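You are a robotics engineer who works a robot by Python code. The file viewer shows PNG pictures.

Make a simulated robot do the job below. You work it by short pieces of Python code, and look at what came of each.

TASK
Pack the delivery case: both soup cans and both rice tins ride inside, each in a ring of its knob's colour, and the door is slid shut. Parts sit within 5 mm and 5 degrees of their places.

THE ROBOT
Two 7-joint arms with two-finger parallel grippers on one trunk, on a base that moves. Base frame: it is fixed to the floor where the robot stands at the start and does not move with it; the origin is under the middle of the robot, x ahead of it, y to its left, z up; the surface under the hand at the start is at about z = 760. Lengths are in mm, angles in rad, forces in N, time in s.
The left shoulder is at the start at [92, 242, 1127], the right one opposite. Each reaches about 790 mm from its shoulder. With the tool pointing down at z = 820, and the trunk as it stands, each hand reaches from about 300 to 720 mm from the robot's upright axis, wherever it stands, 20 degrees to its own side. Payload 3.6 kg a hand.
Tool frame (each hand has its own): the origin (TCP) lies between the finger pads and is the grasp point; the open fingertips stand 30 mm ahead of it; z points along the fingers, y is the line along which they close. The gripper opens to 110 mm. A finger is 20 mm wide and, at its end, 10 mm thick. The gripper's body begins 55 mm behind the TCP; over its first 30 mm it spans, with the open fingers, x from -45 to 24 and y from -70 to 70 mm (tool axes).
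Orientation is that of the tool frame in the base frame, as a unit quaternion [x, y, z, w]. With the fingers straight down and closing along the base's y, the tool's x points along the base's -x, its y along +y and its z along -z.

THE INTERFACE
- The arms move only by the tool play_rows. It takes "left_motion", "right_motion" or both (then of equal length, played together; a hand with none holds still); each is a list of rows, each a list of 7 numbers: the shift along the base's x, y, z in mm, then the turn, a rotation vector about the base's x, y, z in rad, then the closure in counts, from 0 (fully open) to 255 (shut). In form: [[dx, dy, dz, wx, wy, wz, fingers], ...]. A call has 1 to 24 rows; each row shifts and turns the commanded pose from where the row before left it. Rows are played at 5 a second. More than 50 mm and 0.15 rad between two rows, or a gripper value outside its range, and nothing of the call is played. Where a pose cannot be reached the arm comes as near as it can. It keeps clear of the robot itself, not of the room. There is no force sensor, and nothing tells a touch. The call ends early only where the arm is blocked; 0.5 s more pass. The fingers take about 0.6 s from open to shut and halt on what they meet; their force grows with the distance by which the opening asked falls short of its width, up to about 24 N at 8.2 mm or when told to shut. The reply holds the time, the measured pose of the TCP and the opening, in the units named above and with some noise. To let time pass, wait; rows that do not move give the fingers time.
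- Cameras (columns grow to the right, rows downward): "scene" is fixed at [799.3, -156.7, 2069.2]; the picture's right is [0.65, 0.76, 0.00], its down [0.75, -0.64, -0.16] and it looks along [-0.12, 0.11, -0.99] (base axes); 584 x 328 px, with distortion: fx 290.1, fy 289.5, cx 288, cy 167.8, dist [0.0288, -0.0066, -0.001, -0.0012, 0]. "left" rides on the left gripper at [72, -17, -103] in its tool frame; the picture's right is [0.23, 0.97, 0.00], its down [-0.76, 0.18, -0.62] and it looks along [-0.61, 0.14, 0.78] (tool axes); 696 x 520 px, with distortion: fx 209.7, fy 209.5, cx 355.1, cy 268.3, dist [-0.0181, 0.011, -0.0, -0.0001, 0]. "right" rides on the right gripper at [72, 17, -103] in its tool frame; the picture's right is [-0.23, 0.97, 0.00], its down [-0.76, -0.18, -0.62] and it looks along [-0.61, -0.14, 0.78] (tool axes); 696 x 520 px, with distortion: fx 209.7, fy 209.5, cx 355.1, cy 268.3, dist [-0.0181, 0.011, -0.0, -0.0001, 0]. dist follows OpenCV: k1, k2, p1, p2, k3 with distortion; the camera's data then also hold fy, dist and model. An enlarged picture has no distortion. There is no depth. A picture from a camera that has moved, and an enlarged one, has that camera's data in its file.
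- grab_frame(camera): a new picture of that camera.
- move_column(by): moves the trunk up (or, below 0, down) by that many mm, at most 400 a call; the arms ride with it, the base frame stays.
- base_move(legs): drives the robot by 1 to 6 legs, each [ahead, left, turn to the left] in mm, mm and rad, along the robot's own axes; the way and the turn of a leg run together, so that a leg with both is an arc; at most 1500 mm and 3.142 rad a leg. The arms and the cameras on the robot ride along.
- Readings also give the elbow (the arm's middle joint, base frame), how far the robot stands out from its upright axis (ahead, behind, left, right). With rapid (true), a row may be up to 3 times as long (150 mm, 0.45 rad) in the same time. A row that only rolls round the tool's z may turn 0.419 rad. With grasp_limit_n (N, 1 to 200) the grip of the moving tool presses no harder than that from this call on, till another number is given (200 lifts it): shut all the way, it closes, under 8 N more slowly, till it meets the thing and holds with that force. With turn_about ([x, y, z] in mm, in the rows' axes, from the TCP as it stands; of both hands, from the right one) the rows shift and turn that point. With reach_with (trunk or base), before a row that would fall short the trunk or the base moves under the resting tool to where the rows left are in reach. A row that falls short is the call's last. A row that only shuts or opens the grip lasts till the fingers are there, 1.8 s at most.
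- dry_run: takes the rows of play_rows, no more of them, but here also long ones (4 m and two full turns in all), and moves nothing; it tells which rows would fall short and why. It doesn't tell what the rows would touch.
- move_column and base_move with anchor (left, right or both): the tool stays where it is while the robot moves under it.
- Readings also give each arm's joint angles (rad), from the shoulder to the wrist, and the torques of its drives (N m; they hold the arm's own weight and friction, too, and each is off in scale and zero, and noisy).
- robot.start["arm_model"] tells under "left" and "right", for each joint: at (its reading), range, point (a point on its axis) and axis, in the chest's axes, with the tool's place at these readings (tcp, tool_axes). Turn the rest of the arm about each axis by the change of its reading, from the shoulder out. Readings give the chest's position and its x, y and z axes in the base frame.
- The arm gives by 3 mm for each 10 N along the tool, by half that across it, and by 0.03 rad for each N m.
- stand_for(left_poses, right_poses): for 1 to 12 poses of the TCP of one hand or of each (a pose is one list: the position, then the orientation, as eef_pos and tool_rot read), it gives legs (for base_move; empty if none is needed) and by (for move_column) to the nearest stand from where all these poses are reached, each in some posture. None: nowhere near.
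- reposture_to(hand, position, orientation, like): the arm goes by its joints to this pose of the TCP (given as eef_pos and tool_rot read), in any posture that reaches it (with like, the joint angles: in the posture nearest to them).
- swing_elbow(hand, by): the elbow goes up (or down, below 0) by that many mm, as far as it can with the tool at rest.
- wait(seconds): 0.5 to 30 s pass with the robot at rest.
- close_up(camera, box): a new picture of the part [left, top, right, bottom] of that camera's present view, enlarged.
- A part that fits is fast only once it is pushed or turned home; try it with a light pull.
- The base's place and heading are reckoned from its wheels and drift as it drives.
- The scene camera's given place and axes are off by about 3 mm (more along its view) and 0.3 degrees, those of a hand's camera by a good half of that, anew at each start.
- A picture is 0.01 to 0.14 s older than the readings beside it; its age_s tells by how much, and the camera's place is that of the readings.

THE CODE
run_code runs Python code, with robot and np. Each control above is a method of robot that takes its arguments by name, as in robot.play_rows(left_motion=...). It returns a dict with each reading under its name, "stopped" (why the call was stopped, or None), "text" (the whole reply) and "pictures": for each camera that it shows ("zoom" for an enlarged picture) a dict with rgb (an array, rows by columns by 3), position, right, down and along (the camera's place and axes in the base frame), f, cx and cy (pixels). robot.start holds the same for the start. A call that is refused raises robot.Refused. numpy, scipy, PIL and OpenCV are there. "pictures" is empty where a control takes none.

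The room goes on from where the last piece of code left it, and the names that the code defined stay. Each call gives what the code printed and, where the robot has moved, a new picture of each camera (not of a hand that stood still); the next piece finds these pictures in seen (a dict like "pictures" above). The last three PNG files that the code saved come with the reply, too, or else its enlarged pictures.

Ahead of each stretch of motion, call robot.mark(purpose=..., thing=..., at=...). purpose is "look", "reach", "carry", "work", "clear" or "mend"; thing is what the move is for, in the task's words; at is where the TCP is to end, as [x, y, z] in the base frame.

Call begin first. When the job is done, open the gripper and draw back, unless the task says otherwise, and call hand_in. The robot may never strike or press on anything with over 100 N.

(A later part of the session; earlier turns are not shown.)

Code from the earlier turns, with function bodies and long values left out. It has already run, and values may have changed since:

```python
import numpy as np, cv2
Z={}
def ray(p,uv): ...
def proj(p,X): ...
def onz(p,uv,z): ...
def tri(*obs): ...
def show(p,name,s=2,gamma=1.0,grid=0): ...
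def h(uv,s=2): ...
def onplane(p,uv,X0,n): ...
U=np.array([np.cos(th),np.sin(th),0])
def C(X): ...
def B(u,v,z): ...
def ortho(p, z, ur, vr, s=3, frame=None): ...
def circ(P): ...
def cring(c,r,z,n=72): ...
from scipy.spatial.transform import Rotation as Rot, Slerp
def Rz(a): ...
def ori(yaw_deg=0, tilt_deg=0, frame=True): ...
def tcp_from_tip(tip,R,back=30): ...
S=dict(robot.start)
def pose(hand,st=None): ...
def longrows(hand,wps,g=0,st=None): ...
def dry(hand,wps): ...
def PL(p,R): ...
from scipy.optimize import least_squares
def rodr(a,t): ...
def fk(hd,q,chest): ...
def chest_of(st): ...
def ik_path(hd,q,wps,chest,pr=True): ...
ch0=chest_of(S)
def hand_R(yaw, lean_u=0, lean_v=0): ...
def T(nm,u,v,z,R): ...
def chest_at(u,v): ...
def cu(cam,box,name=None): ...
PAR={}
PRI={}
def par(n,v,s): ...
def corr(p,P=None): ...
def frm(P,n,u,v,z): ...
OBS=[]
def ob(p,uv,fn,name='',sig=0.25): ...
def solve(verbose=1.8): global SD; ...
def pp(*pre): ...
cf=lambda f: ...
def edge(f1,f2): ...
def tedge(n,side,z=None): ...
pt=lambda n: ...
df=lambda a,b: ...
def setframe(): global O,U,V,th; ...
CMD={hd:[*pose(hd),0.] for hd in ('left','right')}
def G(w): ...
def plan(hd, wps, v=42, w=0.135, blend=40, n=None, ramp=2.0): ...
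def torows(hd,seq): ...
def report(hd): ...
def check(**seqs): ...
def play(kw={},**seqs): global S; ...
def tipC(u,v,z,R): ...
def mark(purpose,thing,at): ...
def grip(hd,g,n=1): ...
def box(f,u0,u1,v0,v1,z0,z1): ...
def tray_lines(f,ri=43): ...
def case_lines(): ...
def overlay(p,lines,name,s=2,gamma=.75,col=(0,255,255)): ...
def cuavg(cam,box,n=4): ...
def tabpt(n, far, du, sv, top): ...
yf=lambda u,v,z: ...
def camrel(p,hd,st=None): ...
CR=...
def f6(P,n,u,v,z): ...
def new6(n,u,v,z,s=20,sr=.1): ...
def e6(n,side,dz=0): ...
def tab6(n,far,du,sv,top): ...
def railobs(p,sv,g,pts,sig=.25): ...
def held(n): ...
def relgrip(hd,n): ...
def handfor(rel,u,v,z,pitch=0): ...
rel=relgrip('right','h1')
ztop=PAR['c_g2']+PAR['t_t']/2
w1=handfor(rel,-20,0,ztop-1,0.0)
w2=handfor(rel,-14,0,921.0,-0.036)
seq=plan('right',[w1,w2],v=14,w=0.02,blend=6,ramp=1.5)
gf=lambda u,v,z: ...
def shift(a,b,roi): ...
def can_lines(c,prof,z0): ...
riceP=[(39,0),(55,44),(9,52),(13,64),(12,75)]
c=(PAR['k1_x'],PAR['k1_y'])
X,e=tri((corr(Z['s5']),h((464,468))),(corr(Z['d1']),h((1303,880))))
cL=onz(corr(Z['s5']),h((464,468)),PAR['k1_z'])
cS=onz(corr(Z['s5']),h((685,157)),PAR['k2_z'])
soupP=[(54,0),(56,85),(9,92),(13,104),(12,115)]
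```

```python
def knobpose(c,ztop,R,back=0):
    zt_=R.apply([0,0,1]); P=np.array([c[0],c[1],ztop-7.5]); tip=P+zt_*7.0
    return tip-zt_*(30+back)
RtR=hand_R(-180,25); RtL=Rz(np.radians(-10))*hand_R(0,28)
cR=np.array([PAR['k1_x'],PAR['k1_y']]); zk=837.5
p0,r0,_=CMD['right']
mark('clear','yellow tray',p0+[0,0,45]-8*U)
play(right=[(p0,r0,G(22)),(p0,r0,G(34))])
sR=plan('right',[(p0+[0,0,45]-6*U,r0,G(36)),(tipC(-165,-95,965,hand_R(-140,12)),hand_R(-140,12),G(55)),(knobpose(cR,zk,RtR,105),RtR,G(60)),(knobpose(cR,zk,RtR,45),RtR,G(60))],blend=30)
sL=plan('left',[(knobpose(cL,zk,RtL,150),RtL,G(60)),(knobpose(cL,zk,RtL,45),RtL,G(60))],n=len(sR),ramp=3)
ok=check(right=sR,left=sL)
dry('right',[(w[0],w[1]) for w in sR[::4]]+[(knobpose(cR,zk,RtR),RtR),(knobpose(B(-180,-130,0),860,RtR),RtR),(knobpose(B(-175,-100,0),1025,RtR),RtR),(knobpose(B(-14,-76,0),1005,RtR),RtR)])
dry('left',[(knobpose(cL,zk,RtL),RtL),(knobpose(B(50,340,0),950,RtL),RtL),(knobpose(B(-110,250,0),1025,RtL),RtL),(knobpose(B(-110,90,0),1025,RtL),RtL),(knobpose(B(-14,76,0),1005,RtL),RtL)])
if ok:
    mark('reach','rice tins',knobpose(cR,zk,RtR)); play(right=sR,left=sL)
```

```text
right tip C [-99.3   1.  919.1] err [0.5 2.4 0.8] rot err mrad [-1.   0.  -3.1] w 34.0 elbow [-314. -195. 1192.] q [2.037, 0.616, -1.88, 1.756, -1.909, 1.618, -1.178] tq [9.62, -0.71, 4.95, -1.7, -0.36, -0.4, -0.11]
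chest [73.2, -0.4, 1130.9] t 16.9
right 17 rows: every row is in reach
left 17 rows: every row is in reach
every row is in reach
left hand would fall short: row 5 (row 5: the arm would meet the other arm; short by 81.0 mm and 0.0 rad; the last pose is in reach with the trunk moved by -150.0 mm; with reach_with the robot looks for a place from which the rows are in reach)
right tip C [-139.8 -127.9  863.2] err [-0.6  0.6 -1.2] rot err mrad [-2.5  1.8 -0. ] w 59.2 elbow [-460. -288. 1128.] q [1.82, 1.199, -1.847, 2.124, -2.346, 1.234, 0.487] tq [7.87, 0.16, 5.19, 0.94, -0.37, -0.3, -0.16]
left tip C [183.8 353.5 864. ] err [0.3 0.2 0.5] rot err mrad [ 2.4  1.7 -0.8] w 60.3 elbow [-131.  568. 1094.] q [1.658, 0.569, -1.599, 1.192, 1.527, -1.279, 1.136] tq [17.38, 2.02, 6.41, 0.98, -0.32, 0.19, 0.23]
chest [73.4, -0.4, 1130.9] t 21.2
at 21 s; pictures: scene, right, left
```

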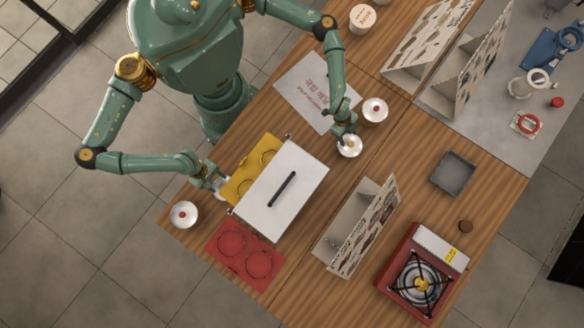

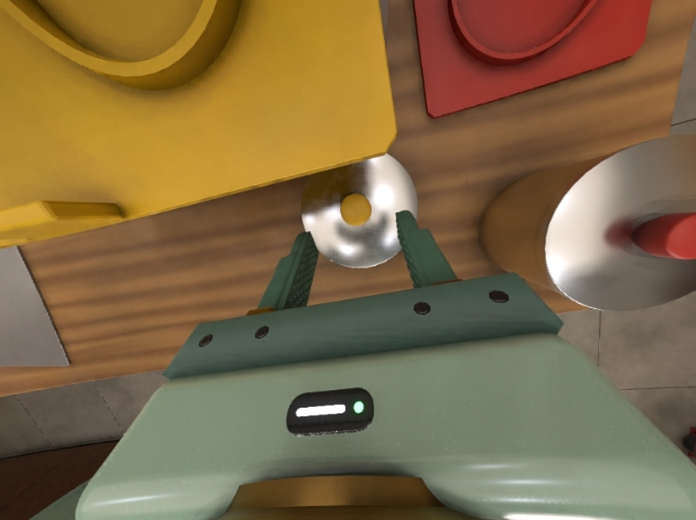

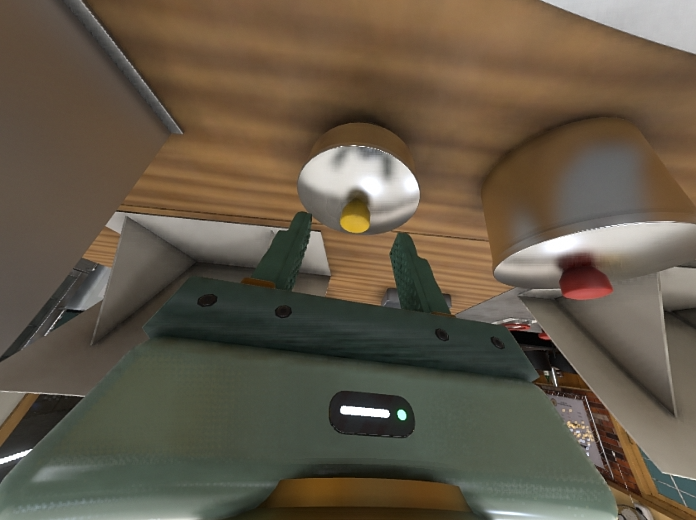

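```python
riceP=[(39,0),(55,51),(8,54),(13.5,67),(13,75)]; soupP=[(54,0),(56,92),(8,95),(13.5,108),(13,116)]
Z['g1']=cuavg('right',[280,135,450,275]); overlay(Z['g1'],can_lines(cR,riceP,762.5),'a.png',col=(255,0,0))
Z['g2']=cuavg('left',[275,115,445,250]); overlay(Z['g2'],can_lines(cL,riceP,762.5),'b.png',col=(255,0,0))
Z['g3']=cuavg('left',[470,110,696,320]); overlay(Z['g3'],can_lines(cS,soupP,762.5),'c.png',col=(0,255,255))
CR['right'].append(camrel(Z['g1'],'right')[0]);CR['left'].append(camrel(Z['g2'],'left')[0]);print(CR)
for hd,k in (('right','g1'),('left','g2')): print(CMD[hd][1].inv().apply(Z[k]['position']-CMD[hd][0]))
```

```text
{'left': [array([  72.1,  -16.4, -101.5]), array([  73. ,  -17.5, -103.6])], 'right': [array([  74. ,   17.3, -102.4]), array([  72.8,   18.5, -102.3]), array([  74.9,   17.2, -103.6]), array([  73.3,   13.4, -103.5])]}
[  72.4   12.5 -102.5]
[  72.4  -17.2 -103.9]
at 21 s; pictures: a.png, b.png, c.png
```

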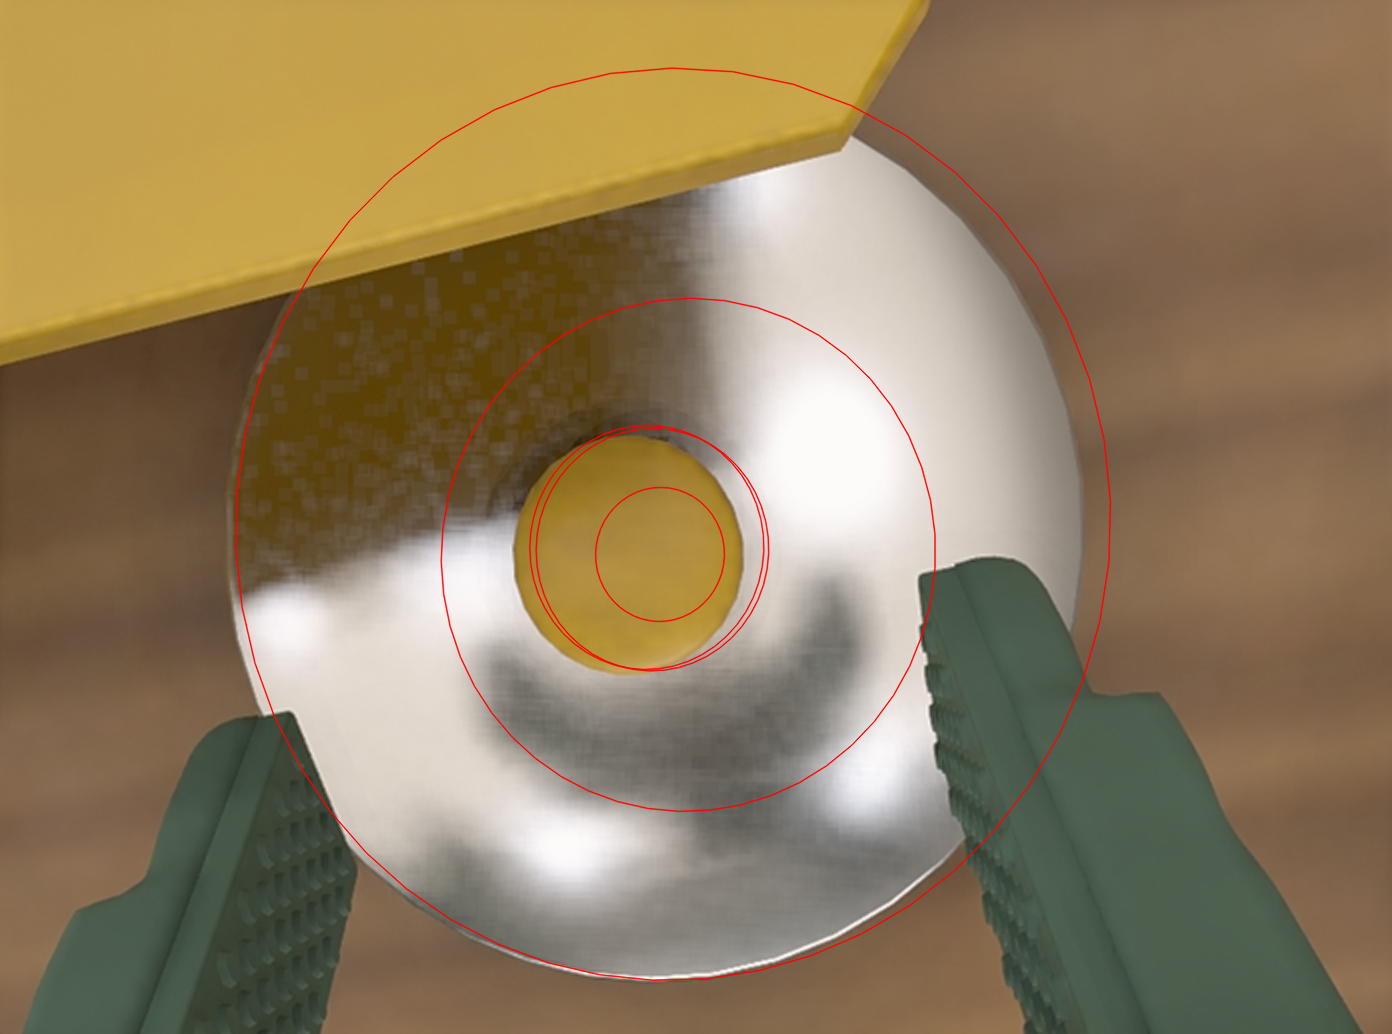

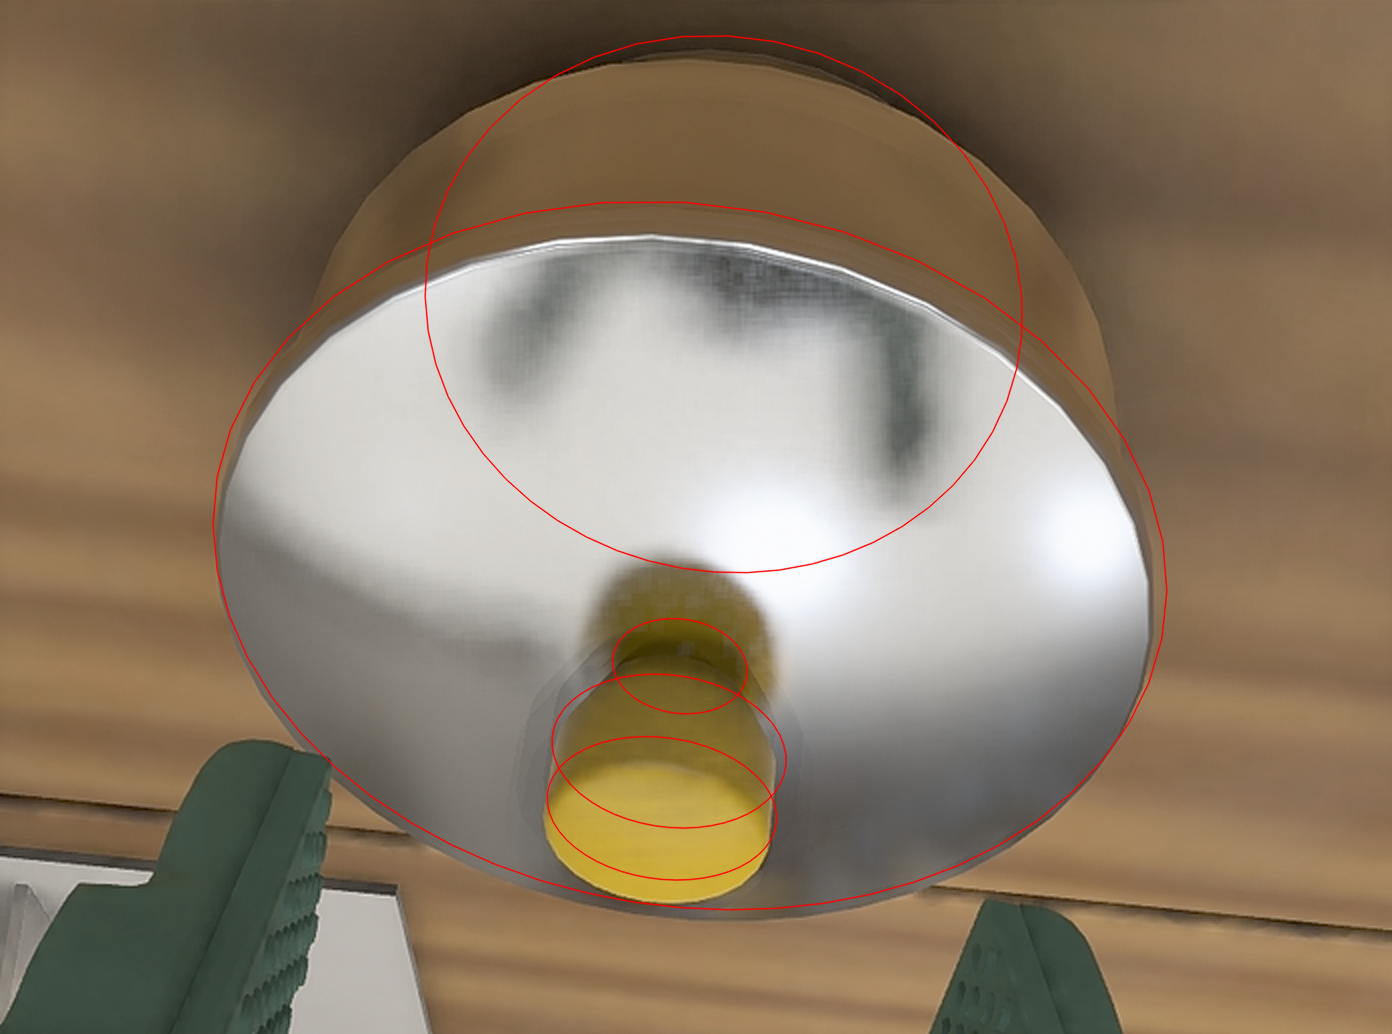

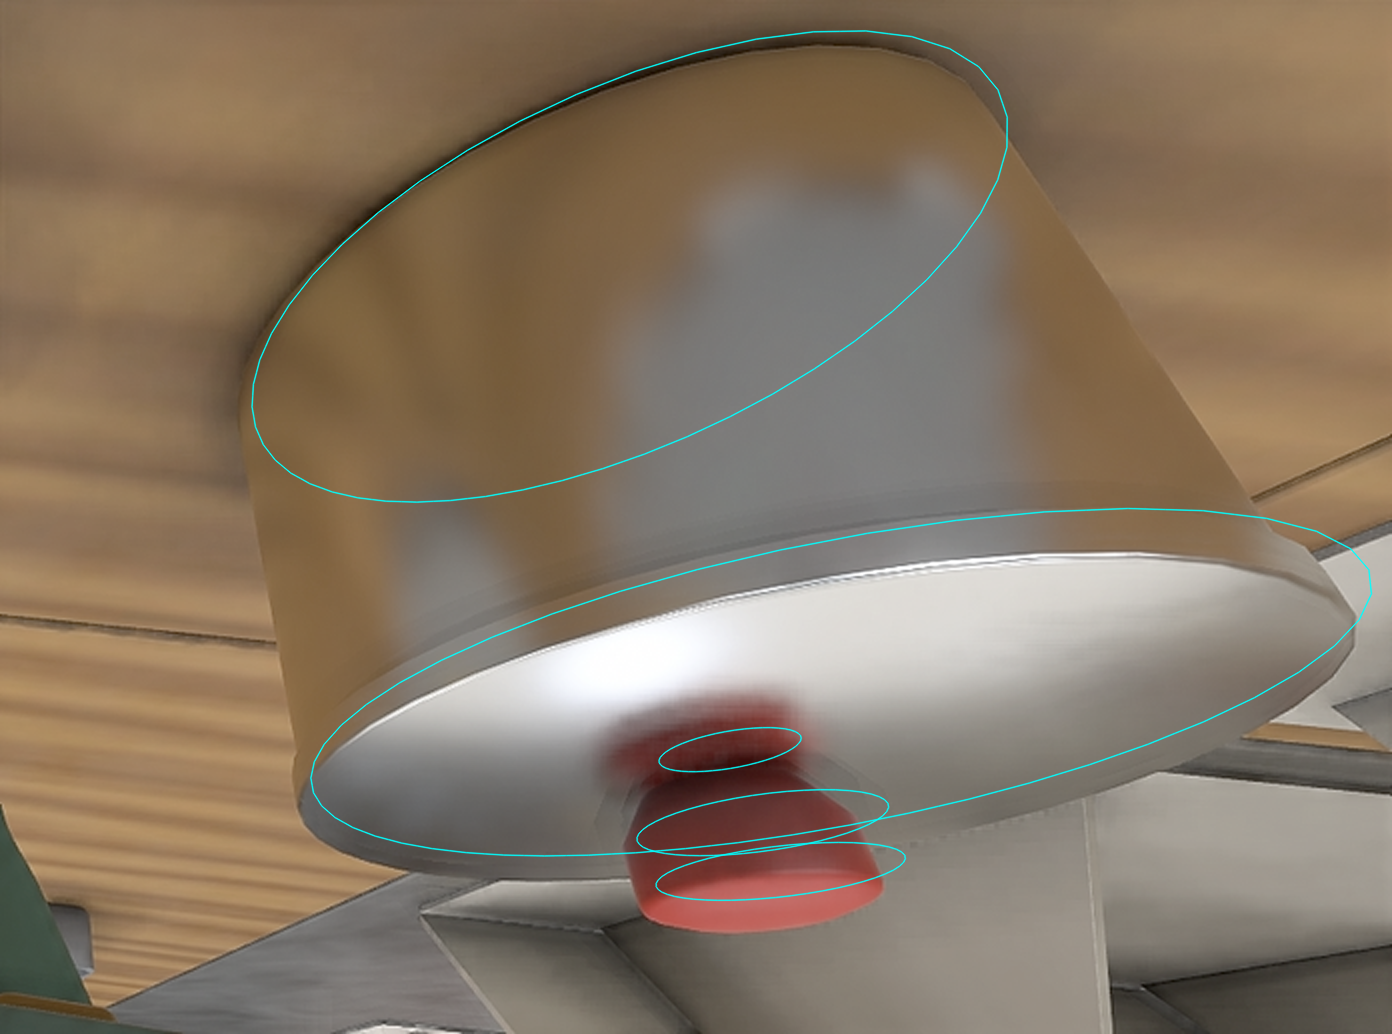

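```python
BIAS={hd:fk(hd,robot.start[hd+'_joint angles'],ch0)[0]-pose(hd,robot.start)[0] for hd in ('left','right')}
print(BIAS)
for hd in ('left','right'):
    p,R,_,_=fk(hd,S[hd+'_joint angles'],ch0); print(hd,'fk-cmd-bias',p-CMD[hd][0]-BIAS[hd],(Rot.from_matrix(R)*CMD[hd][1].inv()).as_rotvec()*1000)
NOM={'left':np.array([72.3,-17,-103.]),'right':np.array([72.3,17,-103.])}
AX={}
for hd in NOM:
    s=1 if hd=='right' else -1
    al=np.array([-.606,-.142*s,.7827]);al/=np.linalg.norm(al);rt=np.array([-.2282*s,.9736,0]);rt-=al*(rt@al);rt/=np.linalg.norm(rt);AX[hd]=np.array([rt,np.cross(al,rt),al]).T
def toolR(p): return np.array([p['right'],p['down'],p['along']],float).T@AX[p['cam']].T
for hd,k in (('right','g1'),('left','g2')): print('pic rot - cmd',(Rot.from_matrix(toolR(Z[k]))*CMD[hd][1].inv()).as_rotvec()*1000)
qs={'r':robot.start['right_joint angles'],'l':robot.start['left_joint angles'],'a':[1.81,0.4,-1.934,2.122,-2.161,1.492,-0.494],'c':[1.665,0.216,-2.011,2.208,-2.386,1.513,-0.168],'d':[2.098,0.798,-1.883,2.147,-1.92,1.663,-0.997],'e':[2.073,0.702,-1.883,1.934,-1.904,1.655,-1.11]}
for k,p in Z.items():
    if p['cam']=='scene': continue
    q=S[p['cam']+'_joint angles'] if k[0]=='g' else (qs['l'] if p['cam']=='left' else qs[k[0]])
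    t,Rm,_,_=fk(p['cam'],q,ch0); new=t+toolR(p)@NOM[p['cam']]
    if k in('r1','l1','a1','c1','d2','e2','g1','g2'): print(k,'fk cam - reported',new-p['position'],(Rot.from_matrix(Rm@toolR(p).T)).as_rotvec()*1000)
    p['rep']=p['position'];p['position']=0.8*new+0.2*p['position']
solve(); pp('scene');pp('left');pp('right');pp('c_','z0');pp('t_','k')
```

```text
{'left': array([-1. ,  0. ,  0.2]), 'right': array([1. , 1. , 0.2])}
left fk-cmd-bias [0.1 0.5 0.1] [ 5.2  1.3 -0.1]
right fk-cmd-bias [-1.   0.7 -0.6] [-2.2  0.7  0.1]
pic rot - cmd [-0.   2.   2.5]
pic rot - cmd [ 3.7  0.9 -1.3]
l1 fk cam - reported [-1.2 -0.5  1.7] [ 0.6  0.6 -0.6]
r1 fk cam - reported [ 1.5 -0.5  0.9] [ 1.4  0.9 -1.4]
a1 fk cam - reported [ 2.  -2.2  0.4] [ 1.2 -0.7  0.7]
c1 fk cam - reported [-0.1 -1.2  0.4] [2.3 1.3 1.6]
d2 fk cam - reported [ 0.3 -1.3  0.1] [-0.1 -1.4  2.2]
e2 fk cam - reported [ 0.3 -0.6  0.6] [ 0.5  0.2 -0.4]
g1 fk cam - reported [ 0.9 -2.7  0. ] [-2.2 -1.3 -2.4]
g2 fk cam - reported [-0.3  0.7 -0.4] [1.4 0.4 1.2]
rms 0.52
  res h1tab right [-1.8 -0.7]
scene_t0=-1.1±2.2, scene_r0=0.0018±0.0018, scene_t1=2.2±2.2, scene_r1=-0.0025±0.0018, scene_t2=3.8±2.5, scene_r2=-0.0009±0.0022
left_t0=-0.6±0.8, left_r0=-0.0014±0.0012, left_t1=-0.9±1.0, left_r1=0.0003±0.0014, left_t2=-0.9±1.0, left_r2=0.0003±0.0016
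right_t0=0.7±0.6, right_r0=0.0022±0.0010, right_t1=0.6±0.8, right_r1=0.0015±0.0016, right_t2=0.6±0.9, right_r2=0.0008±0.0016
c_x=621.4±0.5, c_y=-138.0±0.5, c_a=0.2229±0.0020, z0=761.4±1.5, c_wt=163.9±0.5, c_zt=1028.4±1.2, c_D=187.5±0.9, c_uf=-8.1±0.3, c_wf=174.7±0.5, c_ci=164.1±0.5, c_ur=2.5±0.5, c_ra=150.5500±0.5359, c_wb=161.1±0.6, c_g1=778.1±1.5, c_g2=921.5±1.3, c_mo=11.6±0.1, c_mi=8.8±0.1, c_gap=3.9±0.1, c_fl=17.8±0.5, c_fz=1043.0±10.0, c_fu1=-16.0±10.0, c_fu2=4.0±10.0, c_fv=183.0±10.0, c_uff=-8.1±0.5, c_ff=0.1±0.7, c_wff=175.3±0.5, c_Di=185.6±1.2
t_w=159.4±0.4, t_d=89.4±0.2, t_t=4.5±0.4, t_ch=5.0±2.0, t_h=23.3±0.4, t_l=24.1±0.1, t_k=7.0±0.2, k1_x=529.8±0.5, k1_y=-291.0±0.7, k1_z=837.9±1.5, k2_x=516.0±1.0, k2_y=-482.3±1.3, k2_z=876.6±2.4, t_rv=76.0000±3.0000, t_rh=10.0000±3.0000, t_ro=47.0000±3.0000
at 21 s; pictures: none, as the robot has not moved
```

```python
CH=[ch0]
def cuavg(cam,box,n=4):
    ps=[cu(cam,box) for i in range(n)]
    p=dict(ps[0]); p['rgb']=np.mean([q['rgb'].astype(float) for q in ps],0).astype(np.uint8)
    if cam!='scene':
        t,Rm,_,_=fk(cam,S[cam+'_joint angles'],CH[0]); Rt_=toolR(p)
        a=t+Rt_@NOM[cam]; b=CMD[cam][0]+BIAS[cam]+Rt_@NOM[cam]; p['rep']=p['position']
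        if np.linalg.norm(a-b)<3: p['position']=.45*a+.35*b+.2*p['rep']
        else: p['position']=.6*a+.4*p['rep']; print('note: fk vs cmd',a-b,'fk vs reported',a-p['rep'])
    return p
def solve(verbose=1.8,only=None):
    keys=[k for k in PAR if only is None or k.startswith(only)]
    obs=OBS if only is None else [o for o in OBS if o[3].startswith(only)]
    def res(x,det=False):
        P=dict(PAR);P.update(zip(keys,x));r=[];cache={}
        for p,uv,fn,name,sig in obs:
            if id(p) not in cache: cache[id(p)]=corr(p,P)
            X=fn(P);q=proj(cache[id(p)],X)
            if len(q)>2:
                i=int(np.argmin(np.linalg.norm((q[:-1]+q[1:])/2-uv,axis=1)));q=q[i:i+2]
            if len(q)==2:
                d=q[1]-q[0];d/=np.linalg.norm(d);e=np.array([(uv-q[0])@np.array([-d[1],d[0]]),0.])
            else: e=q[0]-uv
            r.append(e/sig)
        if det: return r
        return np.r_[np.concatenate(r),[(P[k]-PRI[k][0])/PRI[k][1] for k in keys]]
    s=least_squares(res,[PAR[k] for k in keys],x_scale=[min(PRI[k][1],3 if not k.endswith('_a') else .01) for k in keys],loss='soft_l1',f_scale=2,max_nfev=15)
    PAR.update(zip(keys,s.x)); cov=np.linalg.inv(s.jac.T@s.jac); SD.update(zip(keys,np.sqrt(np.diag(cov))))
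    rr=res(s.x,True); print('rms',np.sqrt(np.mean(np.square(rr))).round(2))
    for o,e in zip(obs,rr):
        if np.linalg.norm(e)>verbose: print('  res',o[3],o[0]['cam'],o[1]*2,e)
for n,v,s in [('k3_x',739.5,20),('k3_y',248,20),('k4_x',696,20),('k4_y',424,20),('ri_R',54,3),('ri_hl',53,6),('ri_hk',77,6),('ri_F',39,3),('kn_R',12.5,1.5),('so_R',55,3),('so_hl',96,8),('so_hk',119,8),('so_F',54,3)]: par(n,v,s)
def circ_f(k,r,hh): return lambda P: cring((P[k+'_x'],P[k+'_y']),P[r],P['z0']+(P[hh] if hh else 0),73)
OBS[:]=[o for o in OBS if o[3] not in('k1','k2')]
kt=lambda k,hh:(lambda P: np.array([P[k+'_x'],P[k+'_y'],P['z0']+P[hh]]))
ob(Z['s4'],h((760,187)),kt('k1','ri_hk'),'k1');ob(Z['r2'],(489,178),kt('k1','ri_hk'),'k1');ob(Z['l8'],h((566,594)),kt('k1','ri_hk'),'k1');ob(Z['g1'],h((628,554)),kt('k1','ri_hk'),'k1',.4)
ob(Z['s4'],h((361,447)),kt('k2','so_hk'),'k2');ob(Z['r2'],(154,258),kt('k2','so_hk'),'k2',.6)
ob(Z['s5'],h((464,468)),kt('k3','ri_hk'),'k3');ob(Z['g2'],h((657,832)),kt('k3','ri_hk'),'k3',.4)
ob(Z['s5'],h((685,157)),kt('k4','so_hk'),'k4');ob(Z['g3'],h((762,902)),kt('k4','so_hk'),'k4',.5)
for p,k,r,hh,pts in [(Z['g1'],'k1','ri_R','ri_hl',[(229,530),(1079,530),(650,979),(880,910),(420,905),(950,208)]),(Z['g2'],'k3','ri_R','ri_hl',[(655,236),(220,550),(1150,610),(400,296),(1000,352),(700,918)]),
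                     (Z['l8'],'k1','ri_R','ri_hl',[(291,340),(465,186),(800,312),(1073,715),(910,863),(500,672)]),(Z['l5'],'k3','ri_R','ri_hl',[(134,550),(350,389),(577,540)]),
                     (Z['g3'],'k4','so_R','so_hl',[(300,810),(600,632),(1100,553),(1356,628),(480,879)]),(Z['l5'],'k4','so_R','so_hl',[(901,710),(1000,575),(1160,521)]),
                     (Z['g3'],'k4','so_F',None,[(243,385),(480,140),(820,44),(965,80)]),(Z['l5'],'k4','so_F',None,[(832,420),(920,286),(1050,246)]),
                     (Z['l5'],'k3','ri_F',None,[(290,303),(352,292),(420,304)]),(Z['g2'],'k3','ri_F',None,[(710,49)]),(Z['l8'],'k1','ri_F',None,[(880,246),(1050,350),(1186,580)]),
                     (Z['s4'],'k2','so_R','so_hl',[(250,447),(381,315),(511,440),(378,580)]),(Z['s5'],'k4','so_R','so_hl',[(561,172),(672,66),(786,174),(675,280)]),(Z['s4'],'k1','ri_R','ri_hl',[(650,192),(772,71),(894,190),(772,313)])]:
    for uv in pts: ob(p,h(uv),circ_f(k,r,hh),k+r,.4)
import time;t0=time.time();solve();print(time.time()-t0); pp('left');pp('right');pp('c_','z0');pp('k','ri_','so_'); setframe()
```

```text
rms 0.52
  res h1tab right [612.5 125.5] [-1.8 -0.8]
23.853898525238037
left_t0=-0.3±0.7, left_r0=-0.0032±0.0009, left_t1=-1.4±0.7, left_r1=-0.0000±0.0009, left_t2=-1.8±0.7, left_r2=-0.0005±0.0009
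right_t0=0.5±0.4, right_r0=0.0019±0.0010, right_t1=1.2±0.6, right_r1=0.0019±0.0012, right_t2=-0.1±0.7, right_r2=0.0007±0.0010
c_x=621.4±0.5, c_y=-138.1±0.4, c_a=0.2229±0.0014, z0=762.2±1.1, c_wt=164.0±0.5, c_zt=1029.4±0.9, c_D=187.8±0.8, c_uf=-8.1±0.3, c_wf=174.8±0.5, c_ci=164.2±0.5, c_ur=2.7±0.4, c_ra=150.7673±0.4861, c_wb=161.3±0.5, c_g1=778.8±1.2, c_g2=922.3±1.0, c_mo=11.7±0.1, c_mi=8.8±0.1, c_gap=4.0±0.1, c_fl=18.1±0.5, c_fz=1043.0±10.0, c_fu1=-16.0±10.0, c_fu2=4.0±10.0, c_fv=183.0±10.0, c_uff=-7.9±0.5, c_ff=0.1±0.7, c_wff=175.5±0.4, c_Di=186.2±1.1
k1_x=529.9±0.3, k1_y=-290.8±0.2, k1_z=837.9±20.2, k2_x=516.0±0.9, k2_y=-481.0±0.9, k2_z=876.6±20.1, k3_x=741.1±0.8, k3_y=249.1±0.6, k4_x=697.9±0.7, k4_y=424.4±1.1, ri_R=54.1±0.2, ri_hl=52.2±0.7, ri_hk=76.6±0.7, ri_F=39.2±0.5, kn_R=12.5±1.5, so_R=55.9±0.3, so_hl=96.8±0.5, so_hk=120.0±0.6, so_F=54.3±0.4
at 21 s; pictures: none, as the robot has not moved
```

```python
for hd in BIAS: CMD[hd][0]=CMD[hd][0]+BIAS[hd]; BIAS[hd]=np.zeros(3)
cR=np.array([PAR['k1_x'],PAR['k1_y']]);cL=np.array([PAR['k3_x'],PAR['k3_y']]);zk=PAR['z0']+PAR['ri_hk']
gR=knobpose(cR,zk,RtR);gL=knobpose(cL,zk,RtL)
print(C(gR+30*RtR.apply([0,0,1])),C(gL+30*RtL.apply([0,0,1])))
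sR=plan('right',[(gR,RtR,G(44))],v=16,ramp=1.5);sL=plan('left',[(gL,RtL,G(44))],v=16,n=len(sR),ramp=1.5)
mark('reach','rice tins',gR); play(right=sR,left=sL)
riceP=[(39.2,0),(54.1,52.2),(13,76.6)]
Z['i1']=cuavg('right',[270,150,440,290]); overlay(Z['i1'],can_lines(cR,riceP,PAR['z0']),'a.png',col=(255,0,0))
Z['i2']=cuavg('left',[270,150,440,290]); overlay(Z['i2'],can_lines(cL,riceP,PAR['z0']),'b.png',col=(255,0,0))
```

```text
[-120.  -128.7  824.9] [205.6 350.6 825.1]
right tip C [-121.5 -127.9  823.3] err [-1.5  0.8 -1.6] rot err mrad [ 2.   0.3 -1.2] w 43.9 elbow [-444. -280. 1110.] q [1.716, 1.126, -1.85, 2.016, -2.382, 1.131, 0.534] tq [7.76, -0.21, 4.78, 1.17, -0.19, -0.07, -0.17]
left tip C [205.3 351.4 824. ] err [-0.3  0.8 -1.1] rot err mrad [ 0.  -0.3  0.6] w 43.9 elbow [-126.  534. 1074.] q [1.58, 0.464, -1.573, 0.958, 1.503, -1.162, 0.977] tq [16.64, 2.55, 5.02, 1.46, -0.23, 0.17, 0.29]
chest [73.1, -0.4, 1131.0] t 22.9
at 23 s; pictures: scene, right, left, a.png, b.png
```

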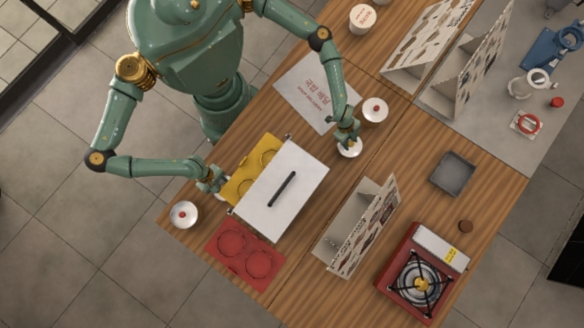

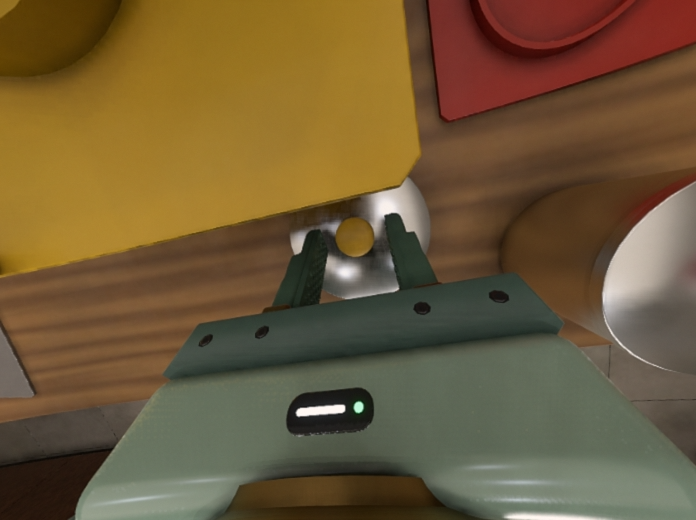

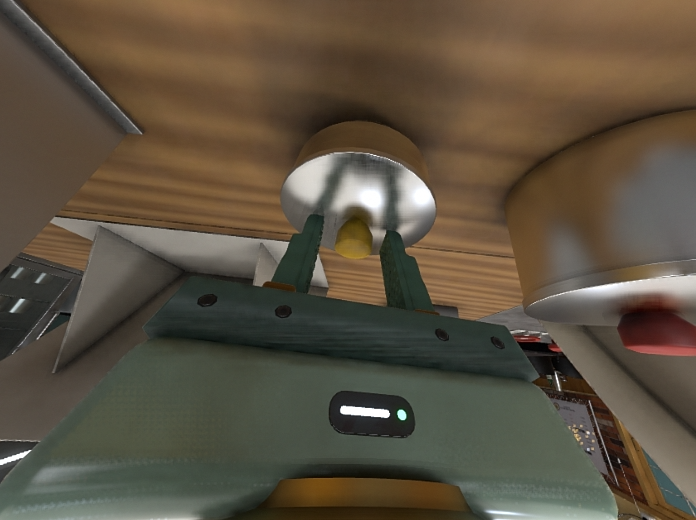

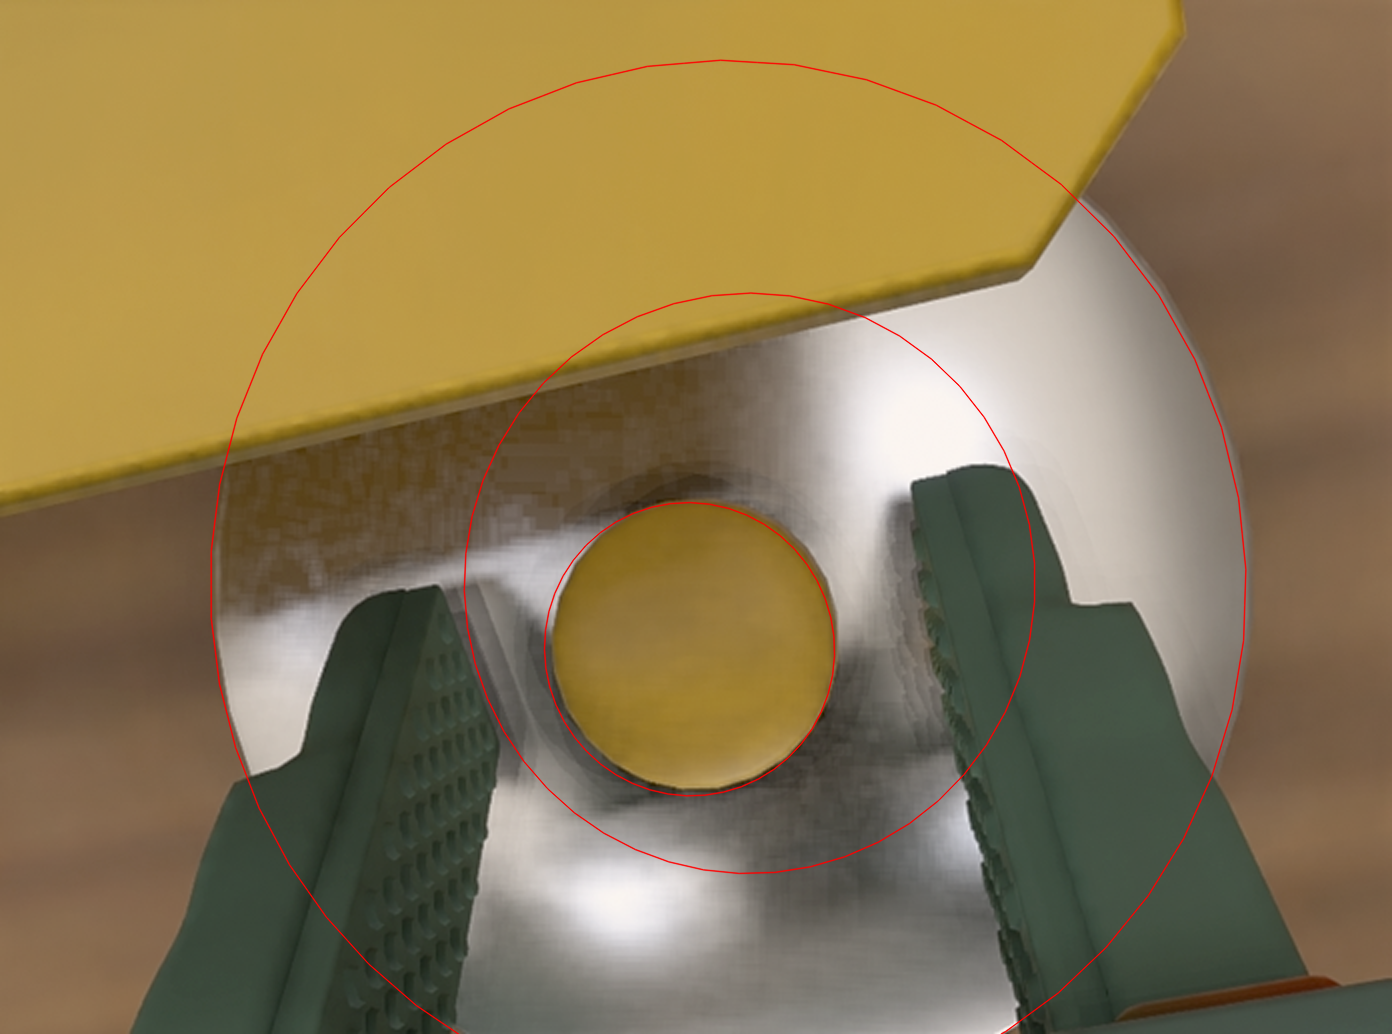

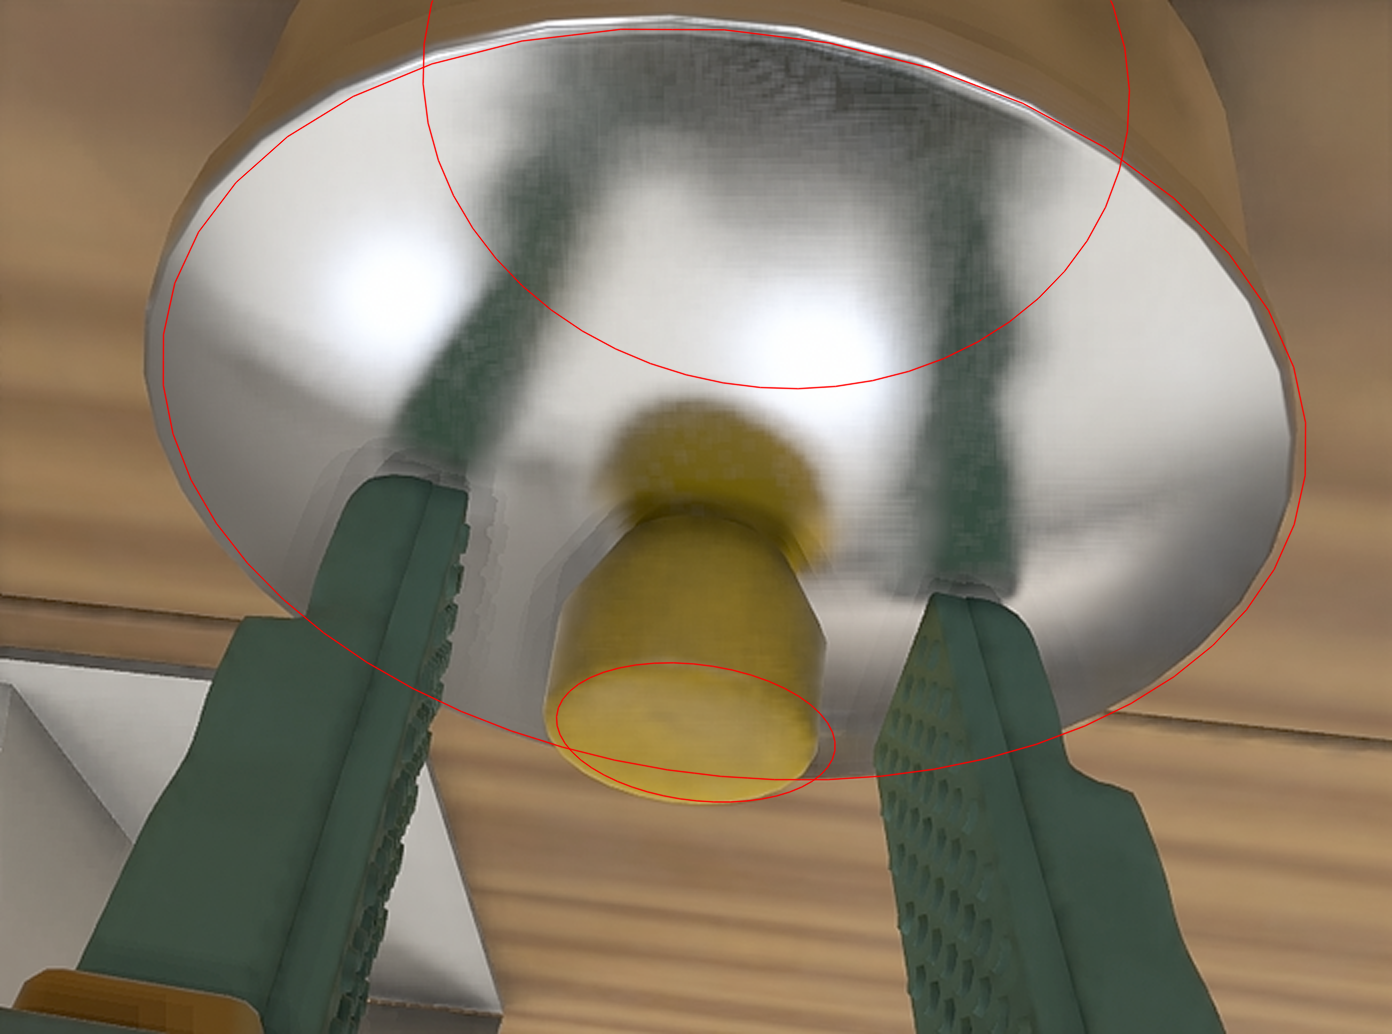

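```python
play(right=[(gR,RtR,255)]*3,left=[(gL,RtL,255)]*3)
gf=lambda u,v,z:B(-16+u,v,921.5+z+0.05*u)
Z['j1']=cuavg('right',[0,0,440,330]); overlay(Z['j1'],tray_lines(gf),'a.png')
Z['j2']=cuavg('scene',[200,122,310,215]); overlay(Z['j2'],tray_lines(gf)+case_lines()[:12],'b.png')
```

```text
right tip C [-121.8 -127.9  823.4] err [-1.7  0.7 -1.5] rot err mrad [ 2.5  0.4 -3.1] w 25.4 elbow [-444. -280. 1110.] q [1.716, 1.127, -1.85, 2.016, -2.382, 1.133, 0.536] tq [7.73, 0.34, 4.93, 1.08, -0.37, -0.28, -0.14]
left tip C [205.5 351.4 824.1] err [-0.1  0.8 -1. ] rot err mrad [ 0.  -0.3  0.6] w 25.5 elbow [-126.  534. 1072.] q [1.581, 0.464, -1.573, 0.955, 1.503, -1.164, 0.977] tq [17.24, 1.72, 5.3, 1.31, -0.24, 0.35, 0.24]
chest [73.0, -0.5, 1131.0] t 23.9
at 24 s; pictures: scene, right, left, a.png, b.png
```

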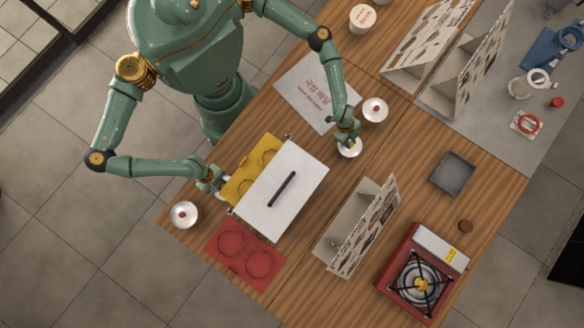

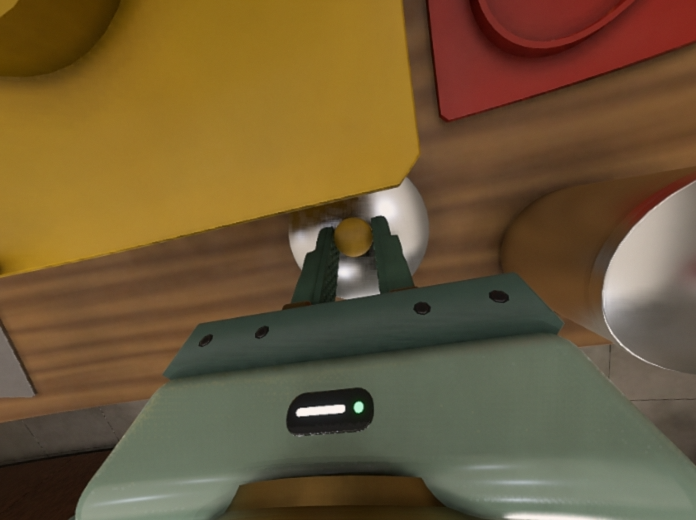

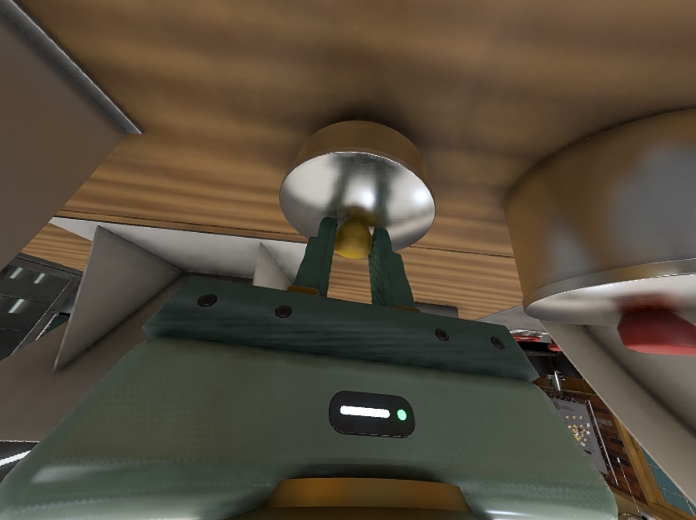

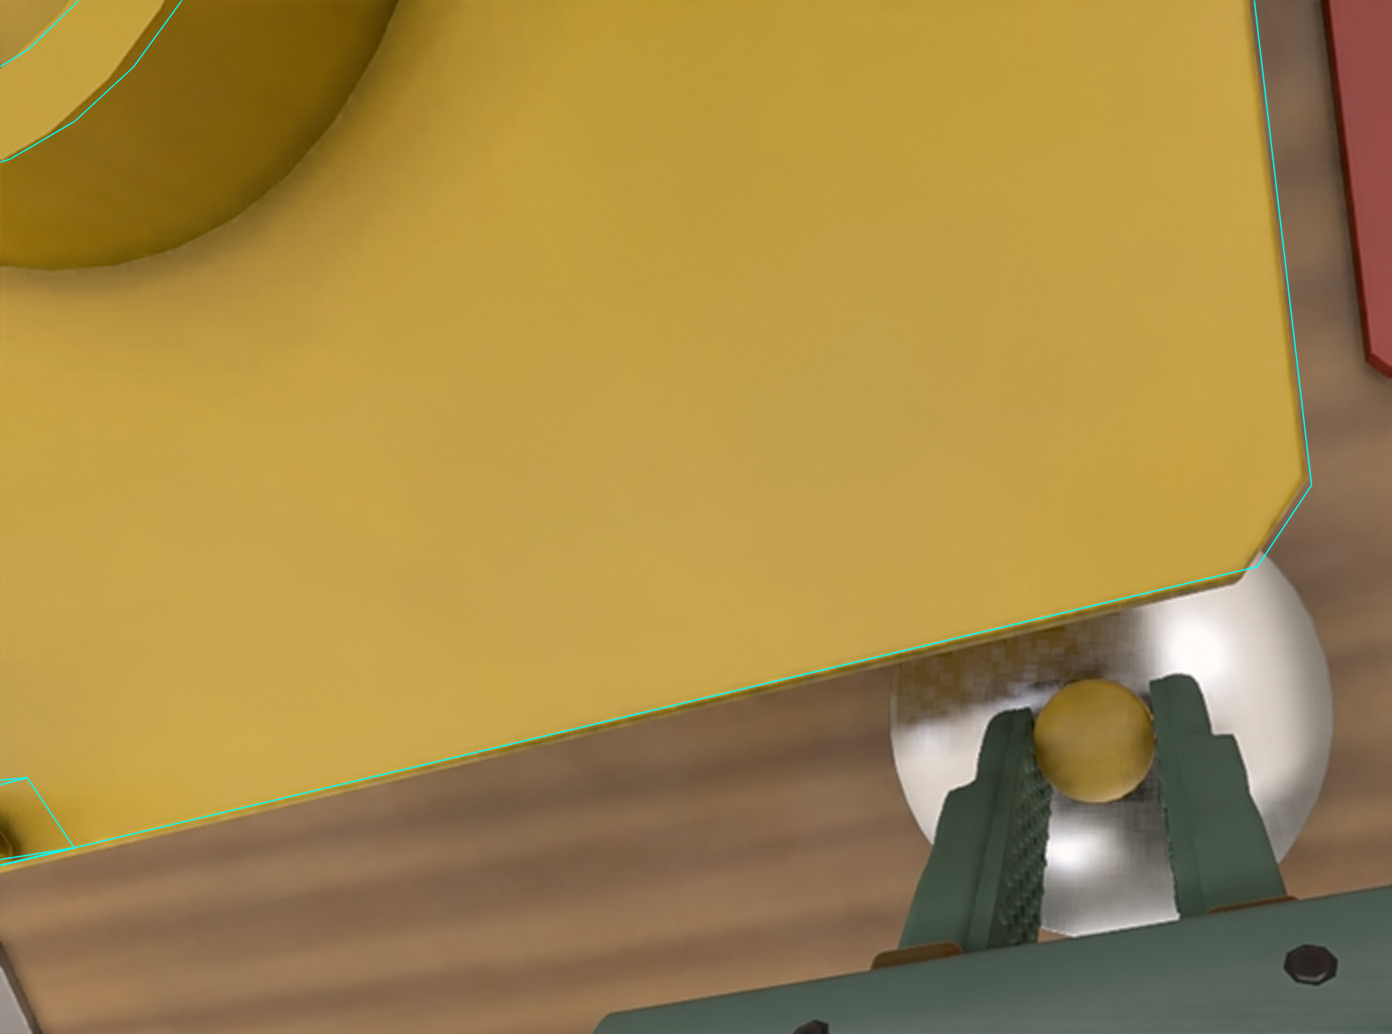

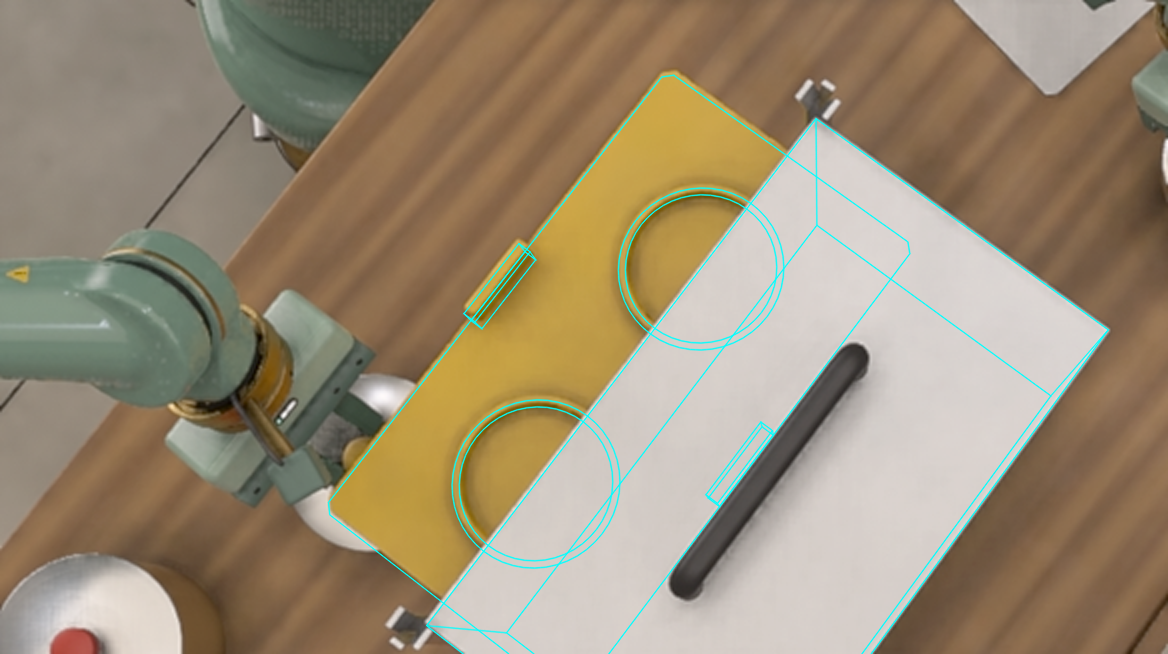

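```python
def KP(u,v,z,R,back=0): return knobpose(B(u,v,0),z,R,back)
ringR=(-16.5,-75.0); ringL=(-16.5,77.0)
offR=np.array([0,0.9]); offL=np.array([0,-0.5])
c0=C([*cR,0])
sR=plan('right',[(KP(c0[0]-4,c0[1],860,RtR),RtR),(KP(-181,-125,885,RtR),RtR),(KP(-181,-85,1034,RtR),RtR),(KP(-70,ringR[1]-offR[1],1027,RtR),RtR),(KP(ringR[0],ringR[1]-offR[1],1016,RtR),RtR)],v=32,blend=24,ramp=2.5)
c1=C([*cL,0])
sL=plan('left',[(KP(c1[0]-5,c1[1],880,RtL),RtL),(KP(20,330,985,RtL),RtL),(KP(-105,275,1032,RtL),RtL)],n=len(sR),blend=45,ramp=3)
if check(right=sR,left=sL):
    mark('carry','rice tins',KP(*ringR,1000,RtR)); play(right=sR,left=sL)
    Z['k1']=cuavg('right',[220,90,500,320]); Z['k2']=cuavg('left',[0,0,440,330])
    cc=B(*ringR,0)
    gf=lambda u,v,z:B(-16.5+u,v+1,921.5+z+0.05*u)
    overlay(Z['k1'],tray_lines(gf)+can_lines(cc,riceP,1016-76.6),'a.png'); overlay(Z['k2'],tray_lines(gf)+can_lines(cc,riceP,1016-76.6),'b.png')
```

```text
right 16 rows: every row is in reach
left 16 rows: every row is in reach
right tip C [-12.1 -74.1 999.1] err [ 1.5  1.8 -3. ] rot err mrad [ 0.3  2.5 -3.7] w 25.4 elbow [-350. -229. 1181.] q [2.019, 0.77, -1.682, 1.662, -2.108, 1.513, 0.258] tq [11.81, -0.94, 6.33, -1.33, -0.66, -0.79, -0.08]
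left tip C [-101.3  275.1 1017.4] err [ 0.5  0.7 -0.9] rot err mrad [-1.5  1.6 -1.8] w 25.5 elbow [-152.  576. 1238.] q [2.197, 0.588, -1.682, 2.251, 2.014, -1.829, 2.288] tq [11.88, 1.68, 7.03, -2.18, -0.79, -0.33, 0.2]
chest [73.7, -0.2, 1129.8] t 27.6
at 28 s; pictures: scene, right, left, a.png, b.png
```

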